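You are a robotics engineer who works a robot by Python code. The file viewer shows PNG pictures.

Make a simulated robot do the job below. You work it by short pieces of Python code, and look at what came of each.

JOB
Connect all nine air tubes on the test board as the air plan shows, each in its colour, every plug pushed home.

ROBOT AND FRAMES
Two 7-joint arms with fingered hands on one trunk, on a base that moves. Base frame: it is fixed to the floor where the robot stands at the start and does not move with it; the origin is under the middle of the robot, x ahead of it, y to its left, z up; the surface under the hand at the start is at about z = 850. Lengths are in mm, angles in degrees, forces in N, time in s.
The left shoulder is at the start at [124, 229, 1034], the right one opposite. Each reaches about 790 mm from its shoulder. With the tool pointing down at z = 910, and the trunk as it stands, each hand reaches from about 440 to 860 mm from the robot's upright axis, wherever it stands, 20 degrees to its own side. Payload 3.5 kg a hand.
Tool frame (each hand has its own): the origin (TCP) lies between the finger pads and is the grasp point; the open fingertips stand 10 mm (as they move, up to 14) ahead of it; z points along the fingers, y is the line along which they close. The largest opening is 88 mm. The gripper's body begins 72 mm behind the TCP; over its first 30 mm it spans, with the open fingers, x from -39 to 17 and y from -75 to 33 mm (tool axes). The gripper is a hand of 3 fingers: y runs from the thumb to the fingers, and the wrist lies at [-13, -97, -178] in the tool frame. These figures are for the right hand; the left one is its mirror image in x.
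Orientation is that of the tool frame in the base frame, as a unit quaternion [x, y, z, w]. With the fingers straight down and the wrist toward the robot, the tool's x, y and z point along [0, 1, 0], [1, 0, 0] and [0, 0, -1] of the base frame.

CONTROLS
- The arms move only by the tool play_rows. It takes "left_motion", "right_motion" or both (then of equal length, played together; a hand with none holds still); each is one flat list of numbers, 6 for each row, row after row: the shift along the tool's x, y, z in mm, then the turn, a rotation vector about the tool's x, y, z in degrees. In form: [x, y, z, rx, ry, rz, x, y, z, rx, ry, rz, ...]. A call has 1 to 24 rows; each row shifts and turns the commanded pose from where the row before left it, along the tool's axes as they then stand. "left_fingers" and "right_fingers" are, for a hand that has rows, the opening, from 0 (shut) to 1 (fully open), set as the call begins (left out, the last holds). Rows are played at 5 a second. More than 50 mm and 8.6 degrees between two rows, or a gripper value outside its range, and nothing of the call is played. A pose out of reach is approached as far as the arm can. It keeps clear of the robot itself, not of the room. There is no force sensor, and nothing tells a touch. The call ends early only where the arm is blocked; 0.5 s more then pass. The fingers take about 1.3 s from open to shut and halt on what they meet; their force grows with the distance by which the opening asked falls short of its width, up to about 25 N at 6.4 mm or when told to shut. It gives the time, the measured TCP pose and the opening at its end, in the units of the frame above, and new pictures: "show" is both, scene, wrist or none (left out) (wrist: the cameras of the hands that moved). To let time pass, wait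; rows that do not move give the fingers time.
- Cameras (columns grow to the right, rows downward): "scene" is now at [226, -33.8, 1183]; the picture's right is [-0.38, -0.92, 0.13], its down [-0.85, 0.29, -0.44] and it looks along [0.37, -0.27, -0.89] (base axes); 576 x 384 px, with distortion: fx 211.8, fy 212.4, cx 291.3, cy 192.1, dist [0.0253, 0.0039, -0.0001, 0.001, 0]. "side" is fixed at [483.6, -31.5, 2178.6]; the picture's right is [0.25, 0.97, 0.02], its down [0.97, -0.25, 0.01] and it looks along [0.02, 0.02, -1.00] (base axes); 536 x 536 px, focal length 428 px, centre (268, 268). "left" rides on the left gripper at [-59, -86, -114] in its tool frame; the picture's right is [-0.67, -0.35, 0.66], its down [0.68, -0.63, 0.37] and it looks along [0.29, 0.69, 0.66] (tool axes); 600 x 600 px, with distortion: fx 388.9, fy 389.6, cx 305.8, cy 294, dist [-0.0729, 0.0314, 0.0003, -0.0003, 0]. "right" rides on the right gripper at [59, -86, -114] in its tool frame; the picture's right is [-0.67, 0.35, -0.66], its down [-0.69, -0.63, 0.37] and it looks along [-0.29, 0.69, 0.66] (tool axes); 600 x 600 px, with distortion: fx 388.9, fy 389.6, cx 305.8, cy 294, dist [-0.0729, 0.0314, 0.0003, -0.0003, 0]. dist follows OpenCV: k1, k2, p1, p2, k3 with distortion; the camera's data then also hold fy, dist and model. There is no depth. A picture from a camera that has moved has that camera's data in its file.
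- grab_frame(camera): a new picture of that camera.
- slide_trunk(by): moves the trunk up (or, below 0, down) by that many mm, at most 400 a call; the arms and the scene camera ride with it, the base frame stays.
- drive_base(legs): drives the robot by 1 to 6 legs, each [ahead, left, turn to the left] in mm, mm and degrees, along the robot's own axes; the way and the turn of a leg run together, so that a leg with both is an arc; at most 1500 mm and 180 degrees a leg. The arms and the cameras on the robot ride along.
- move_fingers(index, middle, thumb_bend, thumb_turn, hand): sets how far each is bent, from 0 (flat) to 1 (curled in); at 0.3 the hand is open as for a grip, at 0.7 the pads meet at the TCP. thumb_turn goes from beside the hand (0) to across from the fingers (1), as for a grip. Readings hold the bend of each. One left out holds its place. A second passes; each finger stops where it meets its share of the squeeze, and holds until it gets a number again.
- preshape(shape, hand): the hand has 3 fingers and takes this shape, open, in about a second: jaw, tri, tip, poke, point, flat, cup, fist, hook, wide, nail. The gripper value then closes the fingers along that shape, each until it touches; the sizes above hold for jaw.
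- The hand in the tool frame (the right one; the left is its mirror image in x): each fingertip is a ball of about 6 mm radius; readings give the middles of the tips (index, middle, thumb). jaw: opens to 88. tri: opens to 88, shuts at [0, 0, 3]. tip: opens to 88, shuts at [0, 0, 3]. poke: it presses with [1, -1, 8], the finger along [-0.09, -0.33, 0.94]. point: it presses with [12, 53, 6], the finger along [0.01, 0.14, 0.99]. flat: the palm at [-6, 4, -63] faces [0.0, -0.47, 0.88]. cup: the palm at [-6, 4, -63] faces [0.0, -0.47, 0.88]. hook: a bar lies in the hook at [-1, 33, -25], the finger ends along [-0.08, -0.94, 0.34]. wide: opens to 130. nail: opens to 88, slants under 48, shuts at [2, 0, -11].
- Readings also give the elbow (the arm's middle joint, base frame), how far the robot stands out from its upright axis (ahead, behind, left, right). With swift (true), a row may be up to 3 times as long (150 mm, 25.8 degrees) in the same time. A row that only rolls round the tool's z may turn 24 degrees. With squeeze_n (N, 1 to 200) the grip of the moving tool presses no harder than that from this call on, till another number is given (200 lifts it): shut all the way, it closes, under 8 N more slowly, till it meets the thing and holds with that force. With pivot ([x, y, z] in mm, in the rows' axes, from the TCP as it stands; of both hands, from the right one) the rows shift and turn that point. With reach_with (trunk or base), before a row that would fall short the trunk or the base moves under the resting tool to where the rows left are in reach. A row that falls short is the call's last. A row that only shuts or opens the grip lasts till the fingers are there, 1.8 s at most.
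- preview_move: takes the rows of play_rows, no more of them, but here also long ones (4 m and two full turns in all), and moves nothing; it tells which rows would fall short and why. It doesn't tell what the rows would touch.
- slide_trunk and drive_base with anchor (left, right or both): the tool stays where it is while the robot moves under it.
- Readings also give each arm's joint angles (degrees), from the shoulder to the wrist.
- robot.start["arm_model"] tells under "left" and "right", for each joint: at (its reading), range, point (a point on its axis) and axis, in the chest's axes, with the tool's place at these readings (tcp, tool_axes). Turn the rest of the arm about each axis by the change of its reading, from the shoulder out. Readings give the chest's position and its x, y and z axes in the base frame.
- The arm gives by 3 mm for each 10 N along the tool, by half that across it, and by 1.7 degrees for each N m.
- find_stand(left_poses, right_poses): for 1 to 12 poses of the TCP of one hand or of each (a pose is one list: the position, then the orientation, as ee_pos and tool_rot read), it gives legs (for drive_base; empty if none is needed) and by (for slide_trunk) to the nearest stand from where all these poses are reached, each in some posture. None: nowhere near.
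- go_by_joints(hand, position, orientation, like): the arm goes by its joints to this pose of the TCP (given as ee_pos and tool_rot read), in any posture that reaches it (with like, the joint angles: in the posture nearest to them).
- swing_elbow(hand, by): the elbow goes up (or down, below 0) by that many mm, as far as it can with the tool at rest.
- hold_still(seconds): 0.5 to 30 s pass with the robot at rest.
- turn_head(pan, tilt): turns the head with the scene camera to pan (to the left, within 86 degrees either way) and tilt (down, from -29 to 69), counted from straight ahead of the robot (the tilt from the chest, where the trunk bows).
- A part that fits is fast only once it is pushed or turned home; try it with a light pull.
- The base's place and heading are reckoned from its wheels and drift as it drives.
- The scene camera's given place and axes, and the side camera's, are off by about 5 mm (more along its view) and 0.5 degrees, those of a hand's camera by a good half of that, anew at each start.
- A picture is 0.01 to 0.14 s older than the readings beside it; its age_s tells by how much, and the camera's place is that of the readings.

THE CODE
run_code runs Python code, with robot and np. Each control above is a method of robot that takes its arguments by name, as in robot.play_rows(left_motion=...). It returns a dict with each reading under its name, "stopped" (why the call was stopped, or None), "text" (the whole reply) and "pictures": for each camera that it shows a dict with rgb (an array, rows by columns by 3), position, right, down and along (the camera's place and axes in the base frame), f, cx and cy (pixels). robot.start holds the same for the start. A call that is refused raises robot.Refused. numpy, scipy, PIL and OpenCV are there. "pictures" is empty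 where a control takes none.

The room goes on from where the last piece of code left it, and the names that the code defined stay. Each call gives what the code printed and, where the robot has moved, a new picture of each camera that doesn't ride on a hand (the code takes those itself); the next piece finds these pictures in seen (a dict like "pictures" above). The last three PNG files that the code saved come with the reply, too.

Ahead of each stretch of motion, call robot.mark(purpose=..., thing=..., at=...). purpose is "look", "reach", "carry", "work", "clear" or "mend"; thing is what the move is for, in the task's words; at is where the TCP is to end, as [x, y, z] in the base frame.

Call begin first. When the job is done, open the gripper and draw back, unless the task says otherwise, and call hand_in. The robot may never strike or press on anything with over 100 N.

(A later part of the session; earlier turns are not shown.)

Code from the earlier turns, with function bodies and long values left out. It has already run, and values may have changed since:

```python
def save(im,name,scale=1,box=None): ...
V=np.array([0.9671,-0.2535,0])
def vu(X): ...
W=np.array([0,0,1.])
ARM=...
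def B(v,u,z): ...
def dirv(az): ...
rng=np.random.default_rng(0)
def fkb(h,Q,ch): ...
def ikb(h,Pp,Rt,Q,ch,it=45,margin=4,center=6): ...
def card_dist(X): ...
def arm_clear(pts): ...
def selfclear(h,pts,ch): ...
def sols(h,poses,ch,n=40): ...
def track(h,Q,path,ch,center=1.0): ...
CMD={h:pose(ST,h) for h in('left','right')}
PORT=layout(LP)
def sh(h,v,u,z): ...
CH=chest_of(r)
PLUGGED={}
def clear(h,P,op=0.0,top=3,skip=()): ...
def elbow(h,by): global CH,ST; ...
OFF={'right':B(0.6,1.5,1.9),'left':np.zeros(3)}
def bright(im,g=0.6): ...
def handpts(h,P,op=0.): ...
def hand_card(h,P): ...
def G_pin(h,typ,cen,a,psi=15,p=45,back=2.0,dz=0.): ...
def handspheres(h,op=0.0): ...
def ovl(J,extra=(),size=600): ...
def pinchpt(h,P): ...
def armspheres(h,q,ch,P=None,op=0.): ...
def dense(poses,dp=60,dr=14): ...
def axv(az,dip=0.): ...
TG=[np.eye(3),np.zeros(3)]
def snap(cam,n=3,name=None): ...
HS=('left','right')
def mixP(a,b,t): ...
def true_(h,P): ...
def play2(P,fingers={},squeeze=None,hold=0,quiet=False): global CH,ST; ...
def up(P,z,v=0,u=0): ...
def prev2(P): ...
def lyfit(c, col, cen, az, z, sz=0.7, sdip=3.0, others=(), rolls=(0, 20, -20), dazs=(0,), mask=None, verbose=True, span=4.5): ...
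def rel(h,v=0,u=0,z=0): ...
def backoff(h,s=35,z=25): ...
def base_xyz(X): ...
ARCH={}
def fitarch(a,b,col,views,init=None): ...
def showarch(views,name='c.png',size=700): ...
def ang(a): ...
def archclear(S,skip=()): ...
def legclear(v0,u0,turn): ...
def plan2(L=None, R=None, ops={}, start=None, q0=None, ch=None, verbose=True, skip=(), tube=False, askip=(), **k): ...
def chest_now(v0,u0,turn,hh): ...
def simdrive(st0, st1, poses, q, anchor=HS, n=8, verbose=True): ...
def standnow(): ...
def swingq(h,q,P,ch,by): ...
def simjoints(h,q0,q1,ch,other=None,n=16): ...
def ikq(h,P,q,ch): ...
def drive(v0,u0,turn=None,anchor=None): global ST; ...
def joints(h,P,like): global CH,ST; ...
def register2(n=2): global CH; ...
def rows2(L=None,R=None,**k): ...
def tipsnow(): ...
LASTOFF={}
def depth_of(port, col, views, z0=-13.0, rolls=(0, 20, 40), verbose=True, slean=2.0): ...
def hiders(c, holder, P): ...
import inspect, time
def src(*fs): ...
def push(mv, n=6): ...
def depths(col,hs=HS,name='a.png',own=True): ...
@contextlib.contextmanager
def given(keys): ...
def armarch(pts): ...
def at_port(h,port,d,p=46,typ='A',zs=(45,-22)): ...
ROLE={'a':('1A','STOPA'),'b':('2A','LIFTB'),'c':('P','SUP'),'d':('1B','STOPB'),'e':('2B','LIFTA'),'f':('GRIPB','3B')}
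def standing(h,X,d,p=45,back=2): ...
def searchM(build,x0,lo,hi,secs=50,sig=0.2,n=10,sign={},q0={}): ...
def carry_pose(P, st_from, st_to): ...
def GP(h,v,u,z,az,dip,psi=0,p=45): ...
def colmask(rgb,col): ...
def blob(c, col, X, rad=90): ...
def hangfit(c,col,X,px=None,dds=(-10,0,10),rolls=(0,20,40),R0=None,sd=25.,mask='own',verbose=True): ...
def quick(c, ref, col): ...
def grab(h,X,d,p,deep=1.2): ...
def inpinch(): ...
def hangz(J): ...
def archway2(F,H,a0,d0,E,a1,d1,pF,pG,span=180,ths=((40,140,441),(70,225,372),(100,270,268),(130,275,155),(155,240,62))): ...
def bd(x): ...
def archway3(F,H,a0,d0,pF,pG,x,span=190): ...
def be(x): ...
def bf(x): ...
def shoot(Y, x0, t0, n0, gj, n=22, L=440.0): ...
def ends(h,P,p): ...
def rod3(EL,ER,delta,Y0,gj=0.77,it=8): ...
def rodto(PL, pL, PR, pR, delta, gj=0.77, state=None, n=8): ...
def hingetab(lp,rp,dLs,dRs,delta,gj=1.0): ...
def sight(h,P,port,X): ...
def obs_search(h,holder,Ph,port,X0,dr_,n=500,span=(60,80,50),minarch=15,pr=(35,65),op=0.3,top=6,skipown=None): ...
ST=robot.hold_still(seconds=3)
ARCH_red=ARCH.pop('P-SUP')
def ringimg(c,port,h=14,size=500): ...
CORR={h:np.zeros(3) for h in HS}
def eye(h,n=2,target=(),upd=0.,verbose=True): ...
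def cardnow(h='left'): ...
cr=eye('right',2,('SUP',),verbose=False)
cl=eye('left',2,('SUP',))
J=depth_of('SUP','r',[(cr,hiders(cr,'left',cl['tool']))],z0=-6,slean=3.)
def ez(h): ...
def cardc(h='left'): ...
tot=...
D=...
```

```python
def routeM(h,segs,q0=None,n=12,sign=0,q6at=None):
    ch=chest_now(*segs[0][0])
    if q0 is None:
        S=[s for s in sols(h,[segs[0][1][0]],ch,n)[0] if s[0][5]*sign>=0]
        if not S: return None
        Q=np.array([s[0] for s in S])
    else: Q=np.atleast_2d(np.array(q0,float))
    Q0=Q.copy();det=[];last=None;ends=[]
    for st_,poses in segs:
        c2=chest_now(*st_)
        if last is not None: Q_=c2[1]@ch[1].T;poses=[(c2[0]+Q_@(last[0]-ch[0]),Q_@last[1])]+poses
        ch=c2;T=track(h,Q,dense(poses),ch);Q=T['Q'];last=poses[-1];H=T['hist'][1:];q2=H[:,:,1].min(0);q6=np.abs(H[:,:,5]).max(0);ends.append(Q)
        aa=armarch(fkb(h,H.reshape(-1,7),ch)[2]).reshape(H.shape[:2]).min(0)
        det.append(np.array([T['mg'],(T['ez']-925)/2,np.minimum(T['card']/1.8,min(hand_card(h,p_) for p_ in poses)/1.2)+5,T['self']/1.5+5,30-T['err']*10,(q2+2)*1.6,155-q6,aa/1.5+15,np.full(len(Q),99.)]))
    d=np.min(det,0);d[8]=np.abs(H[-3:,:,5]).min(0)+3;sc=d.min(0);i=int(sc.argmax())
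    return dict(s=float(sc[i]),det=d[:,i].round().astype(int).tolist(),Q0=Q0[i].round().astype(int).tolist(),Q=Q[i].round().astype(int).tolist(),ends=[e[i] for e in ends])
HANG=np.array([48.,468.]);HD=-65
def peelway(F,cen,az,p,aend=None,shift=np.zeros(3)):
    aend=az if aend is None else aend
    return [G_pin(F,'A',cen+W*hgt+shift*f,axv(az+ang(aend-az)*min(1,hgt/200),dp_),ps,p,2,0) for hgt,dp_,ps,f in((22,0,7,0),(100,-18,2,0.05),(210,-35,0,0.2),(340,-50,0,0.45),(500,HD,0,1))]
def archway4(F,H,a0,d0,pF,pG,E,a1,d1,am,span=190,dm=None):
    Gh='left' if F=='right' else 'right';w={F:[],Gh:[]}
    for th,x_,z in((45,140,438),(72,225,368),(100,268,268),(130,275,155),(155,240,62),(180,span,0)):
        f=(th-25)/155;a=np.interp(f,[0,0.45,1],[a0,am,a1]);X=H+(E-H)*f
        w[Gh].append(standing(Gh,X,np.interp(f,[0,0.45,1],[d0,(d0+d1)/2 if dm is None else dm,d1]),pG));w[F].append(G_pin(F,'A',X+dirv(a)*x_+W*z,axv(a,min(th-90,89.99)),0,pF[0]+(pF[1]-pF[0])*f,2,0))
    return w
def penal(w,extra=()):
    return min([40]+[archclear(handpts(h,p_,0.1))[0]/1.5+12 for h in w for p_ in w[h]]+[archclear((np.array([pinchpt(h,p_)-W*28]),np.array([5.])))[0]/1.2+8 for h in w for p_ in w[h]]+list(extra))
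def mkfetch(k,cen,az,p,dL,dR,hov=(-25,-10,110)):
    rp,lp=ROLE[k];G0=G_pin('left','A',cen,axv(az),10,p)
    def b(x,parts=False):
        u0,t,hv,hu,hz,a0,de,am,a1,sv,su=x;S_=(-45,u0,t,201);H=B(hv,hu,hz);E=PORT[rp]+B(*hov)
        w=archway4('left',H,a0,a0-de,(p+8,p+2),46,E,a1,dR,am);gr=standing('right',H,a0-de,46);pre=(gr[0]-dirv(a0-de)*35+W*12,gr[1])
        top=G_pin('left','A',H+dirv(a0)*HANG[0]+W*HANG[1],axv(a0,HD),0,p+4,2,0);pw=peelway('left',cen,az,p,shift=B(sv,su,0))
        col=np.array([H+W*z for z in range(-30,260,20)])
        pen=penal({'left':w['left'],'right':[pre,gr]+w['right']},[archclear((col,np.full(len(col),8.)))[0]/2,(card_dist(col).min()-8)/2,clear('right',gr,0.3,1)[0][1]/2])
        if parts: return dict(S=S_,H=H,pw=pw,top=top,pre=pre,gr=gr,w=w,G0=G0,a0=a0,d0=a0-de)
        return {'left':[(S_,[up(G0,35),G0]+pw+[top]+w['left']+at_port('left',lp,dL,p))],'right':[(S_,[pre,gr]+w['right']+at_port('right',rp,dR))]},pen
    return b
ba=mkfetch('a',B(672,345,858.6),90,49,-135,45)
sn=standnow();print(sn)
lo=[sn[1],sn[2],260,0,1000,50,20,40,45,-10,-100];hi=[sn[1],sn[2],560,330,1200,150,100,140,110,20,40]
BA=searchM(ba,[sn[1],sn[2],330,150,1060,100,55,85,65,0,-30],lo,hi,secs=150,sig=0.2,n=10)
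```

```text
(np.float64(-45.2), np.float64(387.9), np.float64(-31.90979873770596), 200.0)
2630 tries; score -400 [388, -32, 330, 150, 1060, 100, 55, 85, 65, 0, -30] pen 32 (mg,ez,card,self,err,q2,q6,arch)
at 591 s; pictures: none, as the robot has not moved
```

```python
def pickscan(cen,az,p,S,stands):
    G0=G_pin('left','A',cen,axv(az),10,p);out=[]
    with given(S):
        for st_ in stands:
            if legclear(*st_[:3])<25: continue
            r_=routeM('left',[(st_,[up(G0,35),G0]+peelway('left',cen,az,p))],n=14)
            if r_: out.append((round(min(r_['det'][:8])),st_[1:],r_['det'][:8],r_['Q0']))
    out.sort(key=lambda o:-o[0])
    for o in out[:7]: print('  ',o)
stands=[(-45,u0,t,hh) for u0,t in((388,-32),(400,-45),(330,-45),(330,-32),(260,-32),(260,-45),(200,-20),(200,-35),(120,-20),(120,-35),(440,-50),(480,-55)) for hh in(140,200,260)]
print('T7');pickscan(B(672,345,858.6),90,49,'',stands)
print('T8');pickscan(B(657,668,858.6),95,45,'a',stands)
print('T9');pickscan(B(717,742,858.6),90,45,'abd',stands)
```

```text
T7
   (5, (120, -35, 260), [17, 119, 10, 157, 30, 82, 8, 5], [44, 55, -63, 53, 56, -82, 66])
   (3, (200, -35, 260), [12, 124, 16, 135, 30, 63, 3, 5], [62, 46, -98, 43, 77, -76, 73])
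   (0, (400, -45, 200), [9, 108, 5, 131, 30, 58, 0, 5], [73, 41, -95, 40, 90, -96, 82])
   (-1, (330, -45, 260), [8, 116, 7, 117, 4, 48, -1, 5], [64, 40, -103, 35, 89, -81, 77])
   (-2, (260, -45, 260), [7, 126, 25, 155, 30, 80, -2, 5], [52, 55, -80, 53, 72, -88, 81])
   (-3, (200, -35, 140), [21, 18, 3, 78, 30, 0, 64, -3], [58, -1, 60, 80, -42, -85, -3])
   (-4, (200, -35, 200), [19, 58, 21, 72, 30, -4, 76, -4], [59, -2, 73, 65, 83, 68, 144])
T8
   (30, (260, -45, 260), [32, 147, 40, 209, 30, 126, 33, 146], [31, 83, -86, 62, 64, -55, 72])
   (25, (260, -32, 200), [41, 134, 25, 198, 30, 124, 32, 146], [59, 80, -98, 66, 69, -65, 66])
   (24, (260, -45, 200), [24, 152, 42, 202, 30, 149, 36, 146], [45, 97, -99, 76, 67, -56, 74])
   (23, (330, -45, 140), [25, 144, 25, 202, 30, 167, 23, 146], [52, 107, -89, 92, 73, -73, 77])
   (20, (200, -35, 140), [31, 135, 20, 209, 30, 156, 48, 146], [65, 100, -104, 76, 70, -56, 58])
   (18, (330, -45, 200), [27, 149, 40, 210, 30, 145, 18, 146], [49, 93, -95, 81, 70, -69, 80])
   (16, (200, -35, 260), [26, 128, 16, 182, 30, 102, 44, 146], [46, 71, -104, 43, 73, -45, 56])
T9
   (30, (400, -45, 200), [37, 140, 33, 205, 30, 132, 38, 142], [62, 85, -115, 63, 75, -53, 65])
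   (28, (330, -45, 200), [32, 134, 28, 210, 30, 135, 53, 142], [50, 88, -106, 56, 75, -44, 55])
   (27, (400, -45, 260), [27, 129, 27, 182, 30, 103, 37, 142], [46, 71, -104, 44, 76, -49, 59])
   (24, (480, -55, 260), [33, 147, 49, 201, 30, 120, 24, 142], [45, 80, -107, 58, 75, -55, 75])
   (22, (480, -55, 140), [23, 145, 22, 201, 30, 167, 31, 142], [61, 107, -103, 84, 75, -65, 72])
   (20, (440, -50, 140), [28, 141, 20, 206, 30, 162, 35, 142], [65, 104, -105, 81, 74, -63, 68])
   (20, (440, -50, 260), [38, 122, 20, 194, 30, 107, 29, 142], [18, 72, -47, 52, 55, -69, 58])
at 591 s; pictures: none, as the robot has not moved
```

```python
def peelway(F,cen,az,p,aend=None,shift=np.zeros(3),hd=None):
    aend=az if aend is None else aend;hd=HD if hd is None else hd
    return [G_pin(F,'A',cen+W*hgt+shift*f,axv(az+ang(aend-az)*g,dp_),ps,p,2,0) for hgt,dp_,ps,f,g in((22,0,7,0.02,0),(100,-14,2,0.3,0),(210,-30,0,0.6,0.05),(340,-46,0,0.9,0.2),(500,hd,0,1,1))]
def pickscan(cen,az,p,S,stands,shift=B(0,150,0),aend=None):
    G0=G_pin('left','A',cen,axv(az),10,p);out=[]
    with given(S):
        for st_ in stands:
            if legclear(*st_[:3])<25: continue
            r_=routeM('left',[(st_,[up(G0,35),G0]+peelway('left',cen,az,p,aend,shift))],n=14)
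            if r_: out.append((round(min(r_['det'][:8])),st_[1:],r_['det'][:8],r_['Q0']))
    out.sort(key=lambda o:-o[0])
    for o in out[:7]: print('  ',o)
stands=[(-45,u0,t,hh) for u0,t in((388,-32),(400,-45),(330,-45),(330,-32),(260,-32),(260,-45),(200,-20),(200,-35),(290,-38)) for hh in(150,200,240)]
for p in(49,56): print('T7',p);pickscan(B(672,345,858.6),90,p,'',stands)
G0=G_pin('left','A',B(672,345,858.6),axv(90),10,49)
for st_ in((-45,388,-32,200),(-45,300,-38,200)):
    ch=chest_now(*st_);Q=rng.uniform([-40,0,-120,30,-160,-160,-170],[160,130,100,135,160,160,170],(60,7));Q,e,pts=ikb('left',np.tile(G0[0],(60,1)),np.tile(G0[1],(60,1,1)),Q,ch)
    k=np.argsort(-arm_clear(pts)-1000*(e<1.5))[:4];print(st_,[(e[i].round(1),arm_clear(pts)[i].round(),Q[i].round().astype(int).tolist()) for i in k])
```

```text
T7 49
   (8, (200, -35, 150), [26, 119, 8, 181, 30, 110, 17, 47], [79, 70, -96, 78, 84, -95, 84])
   (4, (330, -45, 200), [4, 124, 21, 96, 30, 4, 113, 31], [90, 10, 143, 60, 5, 40, -168])
   (4, (260, -45, 240), [13, 130, 30, 165, 30, 89, 4, 47], [60, 59, -92, 59, 79, -87, 85])
   (4, (200, -35, 240), [4, 126, 34, 109, 23, 4, 117, 24], [80, 11, 143, 50, 4, 34, -168])
   (4, (290, -38, 200), [13, 116, 14, 154, 30, 77, 4, 47], [71, 51, -93, 56, 83, -94, 83])
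   (4, (290, -38, 240), [13, 113, 4, 120, 30, 48, 4, 47], [65, 40, -92, 38, 79, -85, 74])
   (2, (290, -38, 150), [11, 116, 8, 168, 30, 96, 2, 47], [83, 61, -100, 71, 91, -99, 89])
T7 56
   (15, (200, -35, 150), [28, 128, 15, 183, 30, 116, 19, 58], [83, 73, -103, 80, 85, -85, 84])
   (14, (200, -35, 240), [28, 119, 14, 156, 30, 80, 19, 58], [53, 53, -71, 55, 66, -85, 73])
   (4, (330, -45, 240), [4, 129, 19, 101, 30, 5, 112, 46], [81, 12, 142, 50, 13, 40, -168])
   (1, (260, -32, 240), [10, 115, 1, 116, 28, 43, 16, 58], [68, 37, -98, 36, 83, -76, 70])
   (-1, (260, -45, 240), [14, 78, 10, 69, 30, -1, 90, 34], [55, 2, 84, 63, 85, 64, 151])
   (-1, (200, -35, 200), [20, 57, 4, 73, 30, -1, 81, 26], [56, 0, 69, 68, 93, 74, 140])
   (-2, (400, -45, 200), [7, 110, 10, 147, 30, 70, -2, 58], [68, 47, -81, 48, 83, -97, 85])
(-45, 388, -32, 200) [(np.float64(326.0), np.float64(177.0), [-62, 143, 50, 78, -78, 41, 168]), (np.float64(332.0), np.float64(177.0), [-62, 143, 49, 78, -72, 35, 168]), (np.float64(249.7), np.float64(121.0), [-62, 143, 39, 99, -120, 38, -119]), (np.float64(249.7), np.float64(120.0), [-62, 143, 39, 99, -120, 38, -119])]
(-45, 300, -38, 200) [(np.float64(0.0), np.float64(41.0), [79, 41, -123, 46, -123, 76, -143]), (np.float64(0.0), np.float64(41.0), [79, 41, -123, 46, -124, 76, -143]), (np.float64(0.0), np.float64(41.0), [79, 41, -122, 46, -124, 77, -143]), (np.float64(0.0), np.float64(40.0), [78, 41, -120, 46, -126, 77, -144])]
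at 591 s; pictures: none, as the robot has not moved
```

```python
def mkfetch(k,cen,az,p,dLr,dR,hov=(-25,-10,110),two=False):
    rp,lp=ROLE[k];G0=G_pin('left','A',cen,axv(az),10,p)
    def b(x,parts=False):
        u0,t,hh,hv,hu,hz,a0,de,am,a1,sv,su,ae,dL=x[:14];S_=(-45,u0,t,hh);H=B(hv,hu,hz);E=PORT[rp]+B(*hov)
        w=archway4('left',H,a0,a0-de,(p+8,p+2),46,E,a1,dR,am);gr=standing('right',H,a0-de,46);pre=(gr[0]-dirv(a0-de)*35+W*12,gr[1])
        top=G_pin('left','A',H+dirv(a0)*HANG[0]+W*HANG[1],axv(a0,HD),0,p+4,2,0);pw=peelway('left',cen,az,p,ae,B(sv,su,0),-55)
        col=np.array([H+W*z for z in range(-30,260,20)])
        pen=penal({'left':w['left'],'right':[pre,gr]+w['right']},[archclear((col,np.full(len(col),8.)))[0]/2,(card_dist(col).min()-8)/2,clear('right',gr,0.3,1)[0][1]/2])
        if parts: return dict(S=S_,H=H,pw=pw,top=top,pre=pre,gr=gr,w=w,G0=G0,a0=a0,d0=a0-de,dL=dL,dR=dR)
        return {'left':[(S_,[up(G0,35),G0]+pw+[top]+w['left']+at_port('left',lp,dL,p))],'right':[(S_,[pre,gr]+w['right']+at_port('right',rp,dR))]},pen
    return b
ba=mkfetch('a',B(672,345,858.6),90,52,None,45)
lo=[180,-50,200,260,0,1000,20,0,20,40,-20,100,30,-160];hi=[380,-20,200,560,330,1200,130,90,130,110,20,260,90,-120]
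BA=searchM(ba,[270,-38,200,400,150,1180,70,40,70,65,0,190,60,-138],lo,hi,secs=170,sig=0.2,n=10)
```

```text
421 tries; score -5 [272, -42, 200, 445, 165, 1200, 81, 19, 79, 65, 15, 142, 67, -142] pen 27 (mg,ez,card,self,err,q2,q6,arch)
   left [4, 65, -6, 66, 30, -5, 4, 25, 152] [64, -3, 83, 67, -67, -66, 4] -> [82, 16, 143, 93, 6, -150, -35]
   right [19, 79, 91, 76, 30, -4, 93, 83, 50] [125, 29, -100, 92, 83, -25, 123] -> [65, -4, -74, 59, 22, -47, 134]
at 591 s; pictures: none, as the robot has not moved
```

```python
SEED={'left':[[70,55,-95,58,82,-90,83],[85,70,-105,75,84,-88,84],[55,55,-75,55,70,-85,78],[95,45,-125,55,-123,76,-143],[50,90,-100,70,70,-60,70]],'right':[[60,30,-65,90,50,-60,120],[100,40,-95,100,70,-50,120],[70,60,-60,110,80,-60,100],[125,29,-100,92,83,-25,123],[50,50,-20,100,100,-70,80]]}
def seeded(h,P,ch,seeds=None):
    Q=np.array(seeds or SEED[h],float);Q,e,pts=ikb(h,np.tile(P[0],(len(Q),1)),np.tile(P[1],(len(Q),1,1)),Q,ch,it=30,center=0);k=e<1.5
    return Q[k] if k.any() else Q[[int(e.argmin())]]
def searchS(build,x0,lo,hi,secs=50,sig=0.2,q0={}):
    lo,hi=np.array(lo,float),np.array(hi,float);x0=np.array(x0,float)
    def ev(x,floor_=-1e9):
        w,pen=build(x);lc=min(legclear(*s_[0][:3]) for s_ in next(iter(w.values())))
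        if lc<25: return -500+lc,{}
        o={}
        if pen+10<floor_: return -399,{}
        for h in w:
            o[h]=routeM(h,w[h],q0[h] if h in q0 else seeded(h,w[h][0][1][0],chest_now(*w[h][0][0])))
            if o[h]['s']+10<floor_: return -399,{}
        al=np.concatenate([np.minimum(r_['det'],35) for r_ in o.values()]+[[min(pen,35)]]);return -8*np.log(np.exp(-al/8).sum())+10,o
    best=(*ev(x0),x0);t0=time.time();k=0
    while time.time()-t0<secs:
        k+=1;m=rng.random(len(x0))<0.25;x=np.clip(best[2]+m*rng.normal(0,1,len(x0))*(hi-lo)*sig*rng.choice([0.3,1,1.6]),lo,hi);s,o=ev(x,best[0])
        if s>best[0]: best=(s,o,x)
    print(k,'tries; score %.0f'%best[0],best[2].round().astype(int).tolist(),'pen',round(build(best[2])[1]),'(mg,ez,card,self,err,q2,q6,arch,q6end)')
    for h,r_ in best[1].items(): print('  ',h,r_['det'],r_['Q0'],'->',[e.round().astype(int).tolist() for e in r_['ends']])
    return best
def mkfetch(k,cen,az,p,dR,SB,dL):
    rp,lp=ROLE[k];G0=G_pin('left','A',cen,axv(az),10,p)
    def b(x,parts=False):
        u0,t,hv,hu,hz,a0,de,am,sv,su,ae,ev_,eu,a1,d1=x;S_=(-45,u0,t,SB[3]);H=B(hv,hu,hz);E=B(ev_,eu,1185)
        w=archway4('left',H,a0,a0-de,(p+8,p+2),46,E,a1,d1,am,span=210);gr=standing('right',H,a0-de,46);pre=(gr[0]-dirv(a0-de)*35+W*12,gr[1])
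        top=G_pin('left','A',H+dirv(a0)*HANG[0]+W*HANG[1],axv(a0,HD),0,p+4,2,0);pw=peelway('left',cen,az,p,ae,B(sv,su,0),-55)
        col=np.array([H+W*z for z in range(-30,260,20)])
        pen=penal({'left':w['left'],'right':[pre,gr]+w['right']},[archclear((col,np.full(len(col),8.)))[0]/2,(card_dist(col).min()-8)/2,clear('right',gr,0.3,1)[0][1]/2])
        f={'left':[standing('left',PORT[lp]+B(0,40,200),dL,p)]+at_port('left',lp,dL,p),'right':[standing('right',PORT[rp]+B(-40,-15,200),dR)]+at_port('right',rp,dR)}
        if parts: return dict(S=S_,SB=SB,H=H,pw=pw,top=top,pre=pre,gr=gr,w=w,G0=G0,a0=a0,d0=a0-de,dL=dL,dR=dR,f=f,E=E,a1=a1,d1=d1,am=am)
        return {'left':[(S_,[up(G0,35),G0]+pw+[top]+w['left']),(SB,f['left'])],'right':[(S_,[pre,gr]+w['right']),(SB,f['right'])]},pen
    return b
ba=mkfetch('a',B(672,345,858.6),90,52,45,(-45,385,-30,200),-138)
lo=[150,-50,260,-150,1000,10,-10,10,-20,100,30,280,-120,30,20];hi=[330,-20,560,330,1200,130,80,130,20,280,90,480,150,110,90]
BA=searchS(ba,[230,-37,380,60,1180,65,20,65,0,200,60,360,-20,60,55],lo,hi,secs=170,sig=0.2)
```

```text
335 tries; score -2 [330, -36, 413, 154, 1119, 39, -5, 45, 11, 126, 45, 298, -8, 52, 65] pen 28 (mg,ez,card,self,err,q2,q6,arch,q6end)
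   left [24, 71, -11, 55, 30, 60, 17, 49, 44] [77, 41, -103, 45, 91, -87, 79] -> [[76, 84, -66, 117, 103, -30, 78], [34, 49, -42, 82, 124, -45, 10]]
   right [28, 55, 91, 88, 30, 29, 64, 83, 52] [72, 31, -55, 114, 60, -90, 143] -> [[58, 57, -31, 113, 99, -71, 86], [48, 16, -51, 75, 26, -49, 112]]
at 591 s; pictures: none, as the robot has not moved
```

```python
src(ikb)
pt=ba(BA[2],True);chA=chest_now(*pt['S']);chB=chest_now(*pt['SB'])
def family(h,P,q,ch,steps=(-120,-80,-40,0,40,80,120,160)):
    for by in steps:
        q_=swingq(h,q,P,ch,by) if by else np.array(q,float);pts=fkb(h,q_[None],ch)[2];print('   ',by,q_.round().astype(int),'elbow z %.0f card %.0f'%(pts[0,3,2],arm_clear(pts)[0]))
qe=BA[1]['left']['ends']
print('arch end');family('left',pt['w']['left'][-1],qe[0],chA)
print('final');family('left',pt['f']['left'][-1],qe[1],chB)
print('final, other branch');family('left',pt['f']['left'][-1],ikq('left',pt['f']['left'][-1],[69,59,-100,83,-1,25,121],chB),chB)
```

```text
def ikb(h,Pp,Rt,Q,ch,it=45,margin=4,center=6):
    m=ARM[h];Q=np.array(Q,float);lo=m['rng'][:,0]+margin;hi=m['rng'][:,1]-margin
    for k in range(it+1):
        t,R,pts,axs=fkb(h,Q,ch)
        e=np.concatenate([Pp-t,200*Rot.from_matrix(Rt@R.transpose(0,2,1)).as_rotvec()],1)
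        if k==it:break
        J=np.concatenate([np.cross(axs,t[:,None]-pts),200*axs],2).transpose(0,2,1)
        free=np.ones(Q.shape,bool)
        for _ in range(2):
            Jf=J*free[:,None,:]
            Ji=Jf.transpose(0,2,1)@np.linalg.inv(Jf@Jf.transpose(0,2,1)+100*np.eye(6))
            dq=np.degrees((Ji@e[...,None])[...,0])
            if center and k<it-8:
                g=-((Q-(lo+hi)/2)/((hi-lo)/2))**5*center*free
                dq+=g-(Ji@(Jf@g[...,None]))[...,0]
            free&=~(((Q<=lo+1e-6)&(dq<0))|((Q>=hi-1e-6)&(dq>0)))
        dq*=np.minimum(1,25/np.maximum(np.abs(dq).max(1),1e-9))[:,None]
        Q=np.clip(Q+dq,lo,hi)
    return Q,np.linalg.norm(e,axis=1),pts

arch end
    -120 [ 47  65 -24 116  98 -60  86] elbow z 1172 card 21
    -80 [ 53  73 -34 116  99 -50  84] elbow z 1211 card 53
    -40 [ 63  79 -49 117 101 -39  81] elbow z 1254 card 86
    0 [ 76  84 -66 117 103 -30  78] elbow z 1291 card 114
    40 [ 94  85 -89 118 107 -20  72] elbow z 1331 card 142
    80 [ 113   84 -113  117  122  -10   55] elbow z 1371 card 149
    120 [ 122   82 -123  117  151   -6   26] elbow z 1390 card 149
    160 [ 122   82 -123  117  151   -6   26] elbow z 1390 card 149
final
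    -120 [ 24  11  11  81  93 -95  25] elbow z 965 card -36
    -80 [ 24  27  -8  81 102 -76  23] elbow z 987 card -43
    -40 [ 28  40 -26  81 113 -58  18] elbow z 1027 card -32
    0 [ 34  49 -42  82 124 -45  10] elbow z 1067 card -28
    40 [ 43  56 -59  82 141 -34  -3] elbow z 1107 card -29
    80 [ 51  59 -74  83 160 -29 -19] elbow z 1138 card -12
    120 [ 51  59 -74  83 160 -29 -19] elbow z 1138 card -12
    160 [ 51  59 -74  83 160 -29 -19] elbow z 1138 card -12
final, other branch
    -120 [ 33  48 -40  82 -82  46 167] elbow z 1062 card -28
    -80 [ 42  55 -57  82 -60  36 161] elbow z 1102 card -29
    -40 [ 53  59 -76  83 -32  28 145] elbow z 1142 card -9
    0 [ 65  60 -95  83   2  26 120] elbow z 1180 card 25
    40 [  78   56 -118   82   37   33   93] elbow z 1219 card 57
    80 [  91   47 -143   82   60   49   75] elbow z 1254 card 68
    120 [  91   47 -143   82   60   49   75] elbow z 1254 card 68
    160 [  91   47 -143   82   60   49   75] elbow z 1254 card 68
at 591 s; pictures: none, as the robot has not moved
```

```python
for de in(0,30,60,90):
    o=[]
    for X in(PORT['STOPA']+W*45,B(500,340,960),B(520,370,960)):
        r_=rodto(standing('left',X,-138),45,standing('right',PORT['1A']+W*28,45),45,de,2.0);o.append((r_['hinge'].round().tolist(),round(r_['tw']),vu(r_['X'][r_['X'][:,2].argmax()]).round().tolist()))
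    print(de,o)
def first(b):
    def f(x):
        w,pen=b(x);return {h:w[h][:1] for h in w},pen
    return f
lo=[150,-50,260,-150,1000,10,25,10,-20,100,30,280,-120,30,20];hi=[390,-20,560,330,1200,130,70,130,20,280,90,480,150,110,90]
x0=BA[2].copy();x0[0]=290;x0[5]=55;x0[6]=28
BA=searchS(first(ba),x0,lo,hi,secs=150,sig=0.2)
```

```text
0 [([-30.0, -38.0], 23, [463.0, 200.0, 1130.0]), ([-8.0, -20.0], 21, [480.0, 248.0, 1130.0]), ([1.0, -9.0], 20, [494.0, 266.0, 1121.0])]
30 [([-27.0, -34.0], 17, [468.0, 200.0, 1131.0]), ([-7.0, -18.0], 14, [486.0, 247.0, 1130.0]), ([2.0, -8.0], 12, [499.0, 265.0, 1121.0])]
60 [([-23.0, -29.0], 11, [472.0, 199.0, 1131.0]), ([-5.0, -14.0], 7, [491.0, 246.0, 1130.0]), ([3.0, -5.0], 5, [503.0, 264.0, 1121.0])]
90 [([-18.0, -23.0], 5, [476.0, 200.0, 1131.0]), ([-2.0, -10.0], -1, [495.0, 246.0, 1130.0]), ([4.0, -2.0], -3, [507.0, 263.0, 1121.0])]
275 tries; score 14 [333, -39, 461, 100, 1127, 54, 26, 39, 18, 101, 42, 369, -19, 30, 88] pen 24 (mg,ez,card,self,err,q2,q6,arch,q6end)
   left [24, 119, 17, 53, 30, 43, 15, 44, 92] [77, 46, -104, 50, 92, -88, 83] -> [[70, 44, -26, 52, 134, -89, 36]]
   right [24, 112, 116, 112, 30, 27, 56, 156, 71] [75, 23, -54, 101, 57, -98, 150] -> [[73, 35, -33, 71, 126, -85, 45]]
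at 591 s; pictures: none, as the robot has not moved
```

```python
G0=G_pin('left','A',B(672,345,858.6),axv(90),10,52);pw=peelway('left',B(672,345,858.6),90,52,42,B(18,110,0),-55)
for u0,t in((300,-30),(300,-35),(320,-32),(335,-35),(335,-39),(355,-36),(355,-41),(380,-40),(380,-45)):
    S_=(-45,u0,t,200);ch=chest_now(*S_)
    r0=routeM('left',[(S_,[up(G0,35),G0]+pw)],seeded('left',up(G0,35),ch,[[77,46,-104,50,92,-88,83],[90,45,-125,55,100,-80,80],[60,50,-80,50,80,-88,80]]))
    r1=routeM('right',[(S_,at_port('right','1A',45))],n=30);r2=routeM('left',[(S_,at_port('left','STOPA',-138))],n=30)
    print(u0,t,'pick',r0['det'][:8],r0['Q0'],'\n      R',r1 and (r1['det'],r1['Q']),'\n      L',r2 and (r2['det'],r2['Q']))
```

```text
300 -30 pick [17, 108, 0, 121, 30, 41, 27, 46] [83, 31, -120, 36, 103, -77, 71] 
      R ([14, 161, 91, 96, 30, 9, 112, 83, 44], [102, 3, -133, 75, 24, -43, -149]) 
      L ([34, 148, 29, 186, 30, 118, 128, 155, 29], [68, 72, -105, 92, 12, 27, 106])
300 -35 pick [30, 125, 19, 143, 30, 65, 23, 46] [84, 41, -123, 50, 102, -77, 79] 
      R ([28, 64, 91, 77, 30, 11, 93, 83, 55], [56, 5, -64, 69, 21, -52, 127]) 
      L ([33, 152, 35, 191, 30, 129, 129, 155, 29], [64, 79, -104, 96, 18, 26, 99])
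320 -32 pick [15, 106, -2, 119, 30, 40, 25, 46] [82, 31, -120, 35, 104, -79, 72] 
      R ([29, 50, 91, 67, 30, 13, 89, 83, 57], [48, 6, -52, 73, 19, -54, 116]) 
      L ([34, 148, 32, 185, 30, 119, 130, 155, 27], [68, 72, -105, 93, 15, 25, 105])
335 -35 pick [25, 114, 6, 129, 30, 50, 22, 46] [83, 34, -121, 39, 105, -79, 76] 
      R ([31, 62, 91, 79, 30, 16, 96, 83, 52], [54, 8, -60, 69, 23, -49, 120]) 
      L ([25, 157, 41, 184, 30, 119, 129, 155, 27], [74, 73, -116, 95, -131, -26, -79])
335 -39 pick [28, 125, 21, 144, 30, 66, 19, 46] [84, 42, -124, 50, 104, -78, 81] 
      R ([26, 67, 91, 77, 30, 9, 99, 83, 48], [57, 3, -62, 64, 24, -45, 118]) 
      L ([25, 159, 44, 189, 30, 129, 129, 155, 26], [71, 78, -114, 98, -129, -26, -83])
355 -36 pick [12, 104, -3, 118, 29, 39, 21, 46] [82, 32, -120, 34, 107, -81, 74] 
      R ([34, 74, 91, 91, 30, 21, 102, 83, 48], [60, 11, -67, 68, 25, -45, 125]) 
      L ([25, 156, 43, 182, 30, 117, 131, 155, 25], [75, 71, -115, 95, -129, -24, -81])
355 -41 pick [26, 124, 21, 144, 30, 66, 17, 46] [84, 42, -123, 49, 105, -79, 82] 
      R ([28, 80, 91, 87, 30, 11, 107, 83, 43], [64, 5, -71, 61, 28, -40, 122]) 
      L ([24, 159, 46, 188, 30, 129, 131, 155, 24], [70, 79, -114, 99, -125, -24, -87])
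380 -40 pick [21, 111, 4, 128, 30, 49, 17, 46] [82, 35, -121, 37, 108, -82, 77] 
      R ([31, 75, 91, 87, 30, 15, 107, 83, 42], [61, 8, -65, 61, 29, -39, 115]) 
      L ([24, 157, 47, 183, 30, 121, 133, 155, 23], [73, 74, -115, 97, -122, -22, -88])
380 -45 pick [23, 126, 23, 149, 30, 71, 14, 46] [84, 45, -124, 50, 106, -80, 84] 
      R ([25, 89, 91, 90, 30, 7, 116, 83, 34], [69, 2, -76, 53, 33, -31, 118]) 
      L ([30, 156, 47, 188, 30, 134, 134, 155, 21], [65, 81, -107, 101, -122, -21, -91])
at 591 s; pictures: none, as the robot has not moved
```

```python
SEED['left']=[[84,45,-124,50,106,-80,84],[77,46,-104,50,92,-88,83],[62,85,-115,63,75,-53,65],[50,90,-100,70,70,-60,70]]
lo=[345,-47,260,-150,1000,20,25,20,-20,100,25,300,-100,55,35];hi=[390,-40,560,330,1200,100,70,100,20,280,90,460,150,95,90]
x0=np.array([372,-44,420,130,1130,55,28,55,15,130,42,340,20,62,60.])
BA=searchS(first(ba),x0,lo,hi,secs=170,sig=0.2)
```

```text
355 tries; score 16 [345, -41, 465, 112, 1160, 55, 25, 46, 20, 100, 26, 407, 68, 55, 63] pen 32 (mg,ez,card,self,err,q2,q6,arch,q6end)
   left [23, 127, 24, 47, 30, 35, 19, 44, 41] [84, 44, -124, 52, 104, -79, 83] -> [[45, 95, -37, 105, 135, -38, 45]]
   right [27, 125, 123, 114, 30, 26, 59, 169, 76] [81, 22, -53, 97, 62, -95, 146] -> [[73, 29, -40, 91, 86, -73, 88]]
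at 591 s; pictures: none, as the robot has not moved
```

```python
pt=ba(BA[2],True);SA=pt['S'];st0=standnow();P0={h:true_(h,CMD[h]) for h in HS};H=pt['H'];d0=pt['d0']
wait=(pt['gr'][0]-dirv(d0)*75+W*30,pt['gr'][1]);Rw=carry_pose(wait,SA,st0[:3]+(SA[3],));print(vu(Rw[0]))
wr=[up(backoff('right',55,25),0,-15,10),up(mixP(P0['right'],Rw,0.5),0,-50,0),Rw]
for Lup in (standing('left',B(640,330,1150),-112,46),standing('left',B(640,400,1120),-118,46)):
    wl=[up(P0['left'],25,3,35),mixP(P0['left'],Lup,0.6),Lup]
    P,info,q=plan2(wl,wr,ops={'left':0.3,'right':0.3},dp=44,dr=8);prev2(P)
    P2,q2,c2=simdrive(st0,SA,{h:P[h][-1] for h in HS},q,anchor=())
    qt=ikq('left',up(pt['G0'],38),[84,44,-124,52,104,-79,83],c2);print(qt.round());simjoints('left',q2['left'],qt,c2,n=25)
    qt=ikq('left',up(pt['G0'],200,0,60),[90,55,-124,60,104,-85,83],c2);print(qt.round());simjoints('left',q2['left'],qt,c2,n=25)
```

```text
[ 435.5  190.6 1194.1]
   left {'err': 0.0, 'mg': 4, 'ez': 1201, 'card': 48, 'self': 227, 'clear': ('index/plugSUP', 53.5, 1), 'q': [121, 73, -143, 80, -152, -29, -18], 'arch': (51, 'P-SUP', 1), 'archend': 190}
   right {'err': 0.0, 'mg': 30, 'ez': 1071, 'card': 140, 'self': 149, 'clear': ('palm/plug4B', 37.0, 1), 'q': [71, 16, -37, 105, 62, -112, 141], 'arch': (21, '4B-TUCKA', 1), 'archend': 99}
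   {'gap': (127, 0), 'rows': 8}
every row is in reach
   drive (mg,card,arch,clear,err) {'left': [4, 167, 65, 212, 0], 'right': [33, 171, 101, 256, 0]} leg 165
[  85.   45. -124.   52.  104.  -79.   83.]
   joints: arch,clear,card,self,gap,ez,wall [43, 35, 67, 219, 999, 1225, 30] tcp [[623, 179, 1154], [629, 135, 1196], [666, 117, 1239], [724, 132, 1261], [782, 178, 1245], [818, 240, 1186], [814, 300, 1094], [762, 338, 990], [672, 342, 899]]
[ 105.   68. -125.   77.  106.  -92.   83.]
   joints: arch,clear,card,self,gap,ez,wall [65, 169, 143, 228, 999, 1342, 44] tcp [[623, 179, 1154], [617, 142, 1217], [647, 136, 1286], [702, 168, 1334], [762, 230, 1340], [800, 304, 1297], [800, 367, 1219], [754, 402, 1131], [672, 402, 1061]]
   left {'err': 0.0, 'mg': 5, 'ez': 1201, 'card': 48, 'self': 243, 'clear': ('index/plugSUP', 53.7, 1), 'q': [114, 80, -141, 76, -149, -43, -24], 'arch': (51, 'P-SUP', 1), 'archend': 246}
   right {'err': 0.0, 'mg': 30, 'ez': 1071, 'card': 140, 'self': 149, 'clear': ('palm/plug4B', 37.0, 1), 'q': [71, 16, -37, 105, 62, -112, 141], 'arch': (21, '4B-TUCKA', 1), 'archend': 99}
   {'gap': (127, 0), 'rows': 8}
every row is in reach
   drive (mg,card,arch,clear,err) {'left': [8, 152, 106, 198, 0], 'right': [33, 171, 101, 256, 0]} leg 165
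[  85.   45. -124.   52.  104.  -79.   83.]
   joints: arch,clear,card,self,gap,ez,wall [43, 35, 67, 219, 999, 1225, 17] tcp [[634, 248, 1124], [646, 194, 1182], [687, 173, 1238], [746, 189, 1267], [801, 233, 1252], [832, 288, 1191], [821, 335, 1096], [765, 356, 990], [672, 342, 899]]
[ 105.   68. -125.   77.  106.  -92.   83.]
   joints: arch,clear,card,self,gap,ez,wall [95, 169, 143, 238, 999, 1342, 36] tcp [[634, 248, 1124], [633, 201, 1205], [666, 193, 1286], [721, 225, 1340], [777, 285, 1346], [810, 350, 1301], [805, 400, 1221], [756, 418, 1131], [672, 402, 1061]]
at 591 s; pictures: scene, side
```

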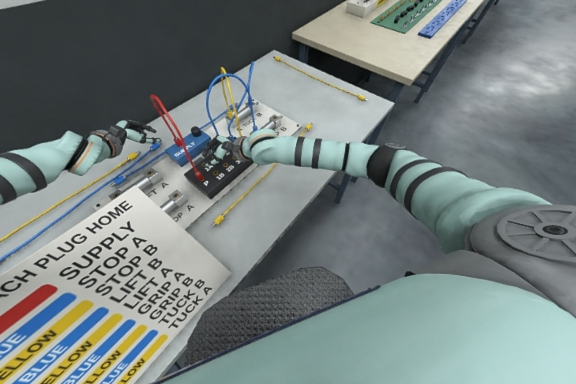

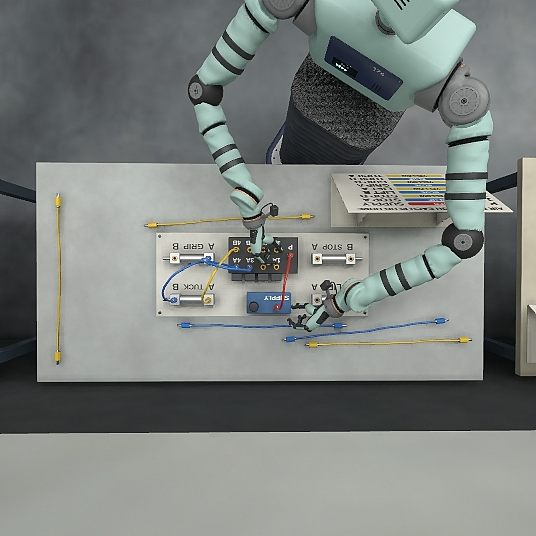

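```python
SEED['left']=[[84,44,-124,52,-123,76,-143],[70,55,-100,55,-130,80,-135],[62,85,-115,63,-140,60,-140],[50,90,-100,70,-140,65,-130]]
S_=(-45,345,-41,200);ch=chest_now(*S_);q=seeded('left',pt['G0'],ch)[0];print(q.round())
for z,sh_ in((100,30),(340,100),(500,110)):
    for az in(90,60,30):
        print(z,az,[ikq('left',GP('left',680,345+sh_,858+z,az,dip,0,52),q,ch).round().astype(int)[[2,3,4,5,6]].tolist() for dip in(0,-20,-40,-60)])
for X in((493,151,1628),(480,250,1600)):
    for az in(90,60,30,0):
        print(X,az,[ikq('left',GP('left',*X,az,dip,0,56),[130,50,-100,70,-130,100,-150],ch).round().astype(int)[[0,1,2,3,4,5,6]].tolist() for dip in(-30,-60)])
```

```text
[  79.   40. -122.   44. -120.   76. -142.]
100 90 [[-131, 72, -132, 81, -127], [-138, 57, -132, 93, -144], [-143, 34, -137, 105, -166], [-143, 42, -154, 114, -168]]
100 60 [[-134, 91, -152, 62, -122], [-143, 87, -158, 79, -126], [-143, 75, -160, 95, -142], [-143, 54, -160, 103, -161]]
100 30 [[-62, 97, -160, 49, -168], [-143, 101, -160, 56, -136], [-143, 84, -160, 71, -144], [-143, 68, -160, 85, -154]]
340 90 [[-139, 84, -133, 96, -157], [-143, 80, -141, 106, -165], [-143, 83, -157, 117, -168], [-143, 88, -160, 126, -168]]
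340 60 [[-140, 99, -137, 76, -168], [-142, 104, -157, 89, -166], [-143, 98, -160, 98, -168], [-143, 86, -160, 105, -168]]
340 30 [[-143, 109, -147, 52, -168], [-143, 122, -160, 68, -168], [-143, 105, -160, 61, -168], [-143, 106, -160, 71, -168]]
500 90 [[-143, 76, -134, 103, -168], [-143, 81, -149, 109, -168], [-143, 84, -160, 115, -168], [-143, 95, -160, 122, -168]]
500 60 [[-143, 99, -144, 89, -168], [-143, 97, -156, 91, -168], [-143, 104, -160, 102, -168], [-143, 85, -160, 93, -168]]
500 30 [[-143, 114, -154, 69, -168], [-143, 120, -160, 69, -168], [-143, 99, -160, 62, -168], [-143, 93, -160, 59, -168]]
(493, 151, 1628) 90 [[161, 29, -143, 62, -125, 106, -168], [158, 24, -143, 73, -151, 115, -168]]
(493, 151, 1628) 60 [[166, 21, -143, 67, -95, 75, -168], [166, 34, -143, 90, -150, 94, -168]]
(493, 151, 1628) 30 [[166, 37, -134, 78, -104, 62, -168], [166, 39, -143, 88, -152, 72, -168]]
(493, 151, 1628) 0 [[166, 57, -133, 88, -129, 43, -168], [166, 49, -143, 85, -148, 41, -168]]
(480, 250, 1600) 90 [[166, 39, -143, 78, -129, 115, -168], [164, 33, -143, 90, -150, 126, -168]]
(480, 250, 1600) 60 [[166, 39, -143, 79, -131, 99, -168], [166, 40, -143, 99, -157, 105, -168]]
(480, 250, 1600) 30 [[166, 59, -128, 96, -143, 84, -168], [166, 46, -143, 97, -160, 86, -168]]
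(480, 250, 1600) 0 [[166, 78, -123, 108, -145, 57, -168], [166, 77, -130, 116, -160, 65, -168]]
at 591 s; pictures: none, as the robot has not moved
```

```python
def jointleg(h,q0,q1,ch,n=14,op=0.3):
    Q=np.array([np.array(q0)*(1-t)+np.array(q1)*t for t in np.linspace(0,1,n)]);t,R,pts,_=fkb(h,Q,ch);d=t[-1]-t[0];s=np.clip((t-t[0])@d/(d@d),0,1);dev=np.linalg.norm(t-t[0]-np.outer(s,d),axis=1).max();N,A=handspheres(h,op)
    X=t[:,None]+np.einsum('nij,kj->nki',R,A[:,:3]);r=A[:,3];AA=np.vstack([a['X'][::2] for a in ARCH.values()])
    arch=min((np.linalg.norm(X[:,:,None]-AA[None,None],axis=3).min(2)-r-3).min(),armarch(pts).min())
    return np.array([arch,min((card_dist(X)-r).min(),arm_clear(pts).min()),870-(X@V+r).max(),200-dev,(X[1:-1,:,2]-r).min()-900,t[:,2].min()-min(t[0,2],t[-1,2])+50,selfclear(h,pts,ch).min()])
Lup=standing('left',B(625,290,1060),-108,46);wl=[up(P0['left'],25,0,35),mixP(P0['left'],Lup,0.6),Lup]
P,info,q=plan2(wl,wr,ops={'left':0.3,'right':0.3},dp=44,dr=8)
SEED['left']=[[84,45,-124,50,106,-80,84],[77,46,-104,50,92,-88,83],[62,85,-115,63,75,-53,65],[50,90,-100,70,70,-60,70]]
cA=chest_now(*SA);qc=ikq('left',up(pt['G0'],38),SEED['left'][0],cA);qa=q['left'];bst=(-1e9,)
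qb=(qa+qc)/2+[10,20,0,25,0,0,0]
for i in range(900):
    x=qb+rng.normal(0,1,7)*[8,8,8,8,20,15,20]*rng.choice([0.4,1]) if i else qb
    if np.minimum(x-ARM['left']['rng'][:,0],ARM['left']['rng'][:,1]-x).min()<15: continue
    a=jointleg('left',qa,x,CH);b=jointleg('left',x,qc,cA);m=np.minimum(a,b);s=min(np.minimum(m/[1,1,1.5,1,1,0.8,1],45))-0.04*(np.abs(x-qa)+np.abs(qc-x)-np.abs(qc-qa)).sum()
    if s>bst[0]: bst=(s,x,a,b);qb=x
print(qa.round(),qb.round(),qc.round(),'(arch,card,wall,line,floor,sink,self)',bst[2].round(),bst[3].round())
simjoints('left',qa,qb,CH,armspheres('right',q['right'],CH,Rw,0.3));simjoints('left',qb,qc,cA)
t_,R_,_,_=fkb('left',qb[None],CH);Pb=(t_[0],R_[0])
P2,q2,c2=simdrive(st0,SA,{'left':Pb,'right':Rw},{'left':qb,'right':q['right']},anchor=())
```

```text
left {'err': 0.0, 'mg': 12, 'ez': 1200, 'card': 47, 'self': 237, 'clear': ('index/plugSUP', 53.1, 1), 'q': [108, 68, -135, 85, -120, -14, -58], 'arch': (51, 'P-SUP', 1), 'archend': 140}
   right {'err': 0.0, 'mg': 30, 'ez': 1071, 'card': 140, 'self': 149, 'clear': ('palm/plug4B', 37.0, 1), 'q': [71, 16, -37, 105, 62, -112, 141], 'arch': (21, '4B-TUCKA', 1), 'archend': 99}
   {'gap': (127, 0), 'rows': 8}
[ 108.   68. -135.   85. -120.  -14.  -58.] [ 150.   77. -126.   81.   25.  -76.  -54.] [  85.   45. -124.   52.  104.  -79.   83.] (arch,card,wall,line,floor,sink,self) [120. 152. 181.  48. 214.  50. 198.] [ 43.  67.  65.  63.  44.  50. 197.]
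   joints: arch,clear,card,self,gap,ez,wall [122, 162, 152, 198, 172, 1346, 181] tcp [[626, 292, 1064], [638, 244, 1223], [645, 249, 1396], [644, 310, 1548], [636, 406, 1650], [624, 504, 1693]]
   joints: arch,clear,card,self,gap,ez,wall [38, 35, 67, 197, 999, 1226, 65] tcp [[630, 367, 1697], [720, 337, 1565], [773, 321, 1402], [780, 318, 1226], [744, 326, 1053], [672, 342, 899]]
   drive (mg,card,arch,clear,err) {'left': [27, 182, 411, 582, 0], 'right': [33, 171, 101, 256, 0]} leg 165
at 591 s; pictures: none, as the robot has not moved
```

```python
def pathlen(h,q0,q1,ch): t=fkb(h,np.array([np.array(q0)*(1-t)+np.array(q1)*t for t in np.linspace(0,1,12)]),ch)[0];return np.linalg.norm(np.diff(t,axis=0),axis=1).sum()
def midsearch(h,qa,qc,c0,c1,starts,n=500):
    res=[]
    for qb in starts:
        bst=(-1e9,);qb=np.array(qb,float)
        for i in range(n):
            x=qb+rng.normal(0,1,7)*[8,8,8,8,20,15,20]*rng.choice([0.3,1]) if i else qb
            if np.minimum(x-ARM[h]['rng'][:,0],ARM[h]['rng'][:,1]-x).min()<12: continue
            a=jointleg(h,qa,x,c0);b=jointleg(h,x,qc,c1);m=np.minimum(a,b);L=pathlen(h,qa,x,c0)+pathlen(h,x,qc,c1);s=min(np.minimum(m/[1,1,1.5,1,1,0.8,1],30))-0.03*L
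            if s>bst[0]: bst=(s,x,a,b,L);qb=x
        res.append(bst);print(round(bst[0]),qb.round(),'len',round(bst[4]),bst[2].round(),bst[3].round(),vu(fkb(h,qb[None],c0)[0][0]).round())
    return max(res,key=lambda r:r[0])[1]
m_=(qa+qc)/2
qb=midsearch('left',qa,qc,CH,cA,[m_+[0,20,0,30,0,0,0],m_+[0,20,0,30,0,60,0],m_+[0,20,10,30,50,30,-30],m_+[0,20,10,30,-50,30,50]])
simjoints('left',qa,qb,CH,armspheres('right',q['right'],CH,Rw,0.3));simjoints('left',qb,qc,cA)
t_,R_,_,_=fkb('left',qb[None],CH);Pb=(t_[0],R_[0])
P2,q2,c2=simdrive(st0,SA,{'left':Pb,'right':Rw},{'left':qb,'right':q['right']},anchor=())
```

```text
12 [ 121.   88. -134.  106. -143.   19.   32.] len 616 [140. 152. 189. 195. 162.  50. 237.] [ 43.  67.  57.  59.  31.  50. 219.] [ 654.  382. 1161.]
8 [ 126.  109. -135.  115.  -84.   -0.   61.] len 710 [140. 136. 189. 160. 173.  50. 237.] [ 43.  67.  50.  43.  29.  50. 219.] [ 625.  450. 1200.]
3 [ 143.  109. -135.  109.   10.  -12.   12.] len 898 [140. 152. 164. 135. 194.  50. 237.] [ 43.  67.  68.  87.  31.  50. 219.] [ 664.  468. 1345.]
13 [ 112.   81. -134.   97. -148.   -5.   69.] len 581 [140. 152. 189. 189. 159.  50. 237.] [ 43.  67.  48.  46.  30.  50. 219.] [ 656.  352. 1116.]
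   joints: arch,clear,card,self,gap,ez,wall [140, 162, 152, 237, 173, 1346, 189] tcp [[626, 292, 1064], [627, 299, 1077], [632, 308, 1090], [640, 320, 1102], [648, 335, 1111], [656, 352, 1116]]
   joints: arch,clear,card,self,gap,ez,wall [43, 35, 67, 219, 999, 1226, 49] tcp [[641, 210, 1122], [674, 180, 1127], [740, 180, 1136], [798, 236, 1102], [784, 313, 1009], [672, 342, 899]]
   drive (mg,card,arch,clear,err) {'left': [10, 156, 70, 162, 0], 'right': [33, 171, 101, 256, 0]} leg 165
at 591 s; pictures: none, as the robot has not moved
```

```python
robot.mark(purpose="reach",thing="blue tube for 1A to STOP A",at=base_xyz(up(pt['G0'],38)[0]))
P,info,q=plan2(wl,wr,ops={'left':0.3,'right':0.3},dp=44,dr=8,verbose=False);play2(P,fingers={'left':0.29,'right':0.34})
qa=np.array(ST['left_joint angles'],float);qb=np.array([118,86,-132,104,-143,14,42.]);a=jointleg('left',qa,qb,CH);print(a.round())
if a.min()>25:
    t_,R_,_,_=fkb('left',qb[None],CH);joints('left',(t_[0],R_[0]),qb)
    drive(*SA[:3]);register2()
    qc=ikq('left',up(pt['G0'],38),SEED['left'][0],CH);b=jointleg('left',ST['left_joint angles'],qc,CH);print(qc.round(),b.round())
```

```text
left vu [ 626.   290.9 1064.7] meas-cmd(vu) [-3.5 -2.7  5.2] rot [-0.2  0.   0.2] w 24.3 q [ 107   70 -132   87 -125  -11  -56] elbow [ 412.7  605.4 1343.2] t 593.1 stopped: None
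right vu [ 435.6  190.5 1194.1] meas-cmd(vu) [-5.6 -3.7  8.6] rot [-0.   0.2  0.2] w 32.0 q [  77   24  -46  106   66 -106  148] elbow [ 106.5  -30.2 1185.7] t 593.1 stopped: None
[141. 150. 191. 191. 165.  50. 241.]
left vu [ 658.6  364.2 1154.9] meas-cmd(vu) [-0.6  0.7 -1.8] rot [ 0.1 -0.3 -0.3] w 24.3 q [ 113   88 -127  104 -141   15   38] elbow [ 373.2  689.6 1357.6] t 595.0 stopped: None
leg [ 26. -34.  -9.] now (array([-47.1, 341.3]), np.float64(-41.60979873770595)) None | time_s: 596.6
drift [-0.3 -0.2] turn 0.48 6
[  86.   48. -125.   56.  102.  -78.   84.] [ 43.  72.  63.  66.  25.  50. 223.]
at 597 s; pictures: scene, side
```

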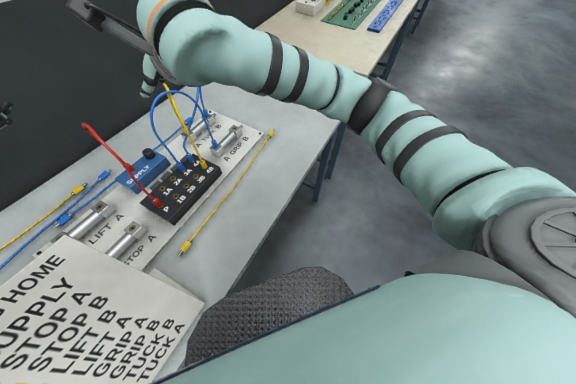

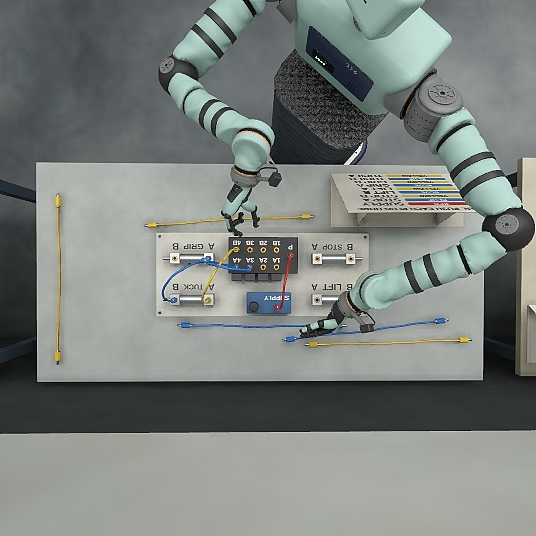

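```python
OFF['left']=B(-0.3,-1,1.0);LASTOFF['left']=OFF['left'].copy();CORR['left']=np.zeros(3)
joints('left',up(pt['G0'],38),qc);print('card',cardc())
C={'left':eye('left',3)}
PP={'left':lyfit(C['left'],'b',B(672,345,858.6),90,858.6,mask='own',span=9)}
save(np.hstack([bright(C['left']['rgb']),ovl(PP['left'])]),'a.png')
```

```text
left vu [673.5 343.2 898.3] meas-cmd(vu) [0.8 0.7 0.6] rot [-0.  -0.2 -0.2] w 24.2 q [  85   49 -123   57  101  -79   85] elbow [ 448.2  400.1 1233.9] t 601.4 stopped: None
card 72.55406622180708
left fix by  true-cmd [-0.1  0.2  0.8]
plug [671.5 342.  858.8] az 91.1 dip -1.1 corner 0 support [0.91, 0.91, 0.91] med 0.13
at 601 s; pictures: scene, side, a.png
```

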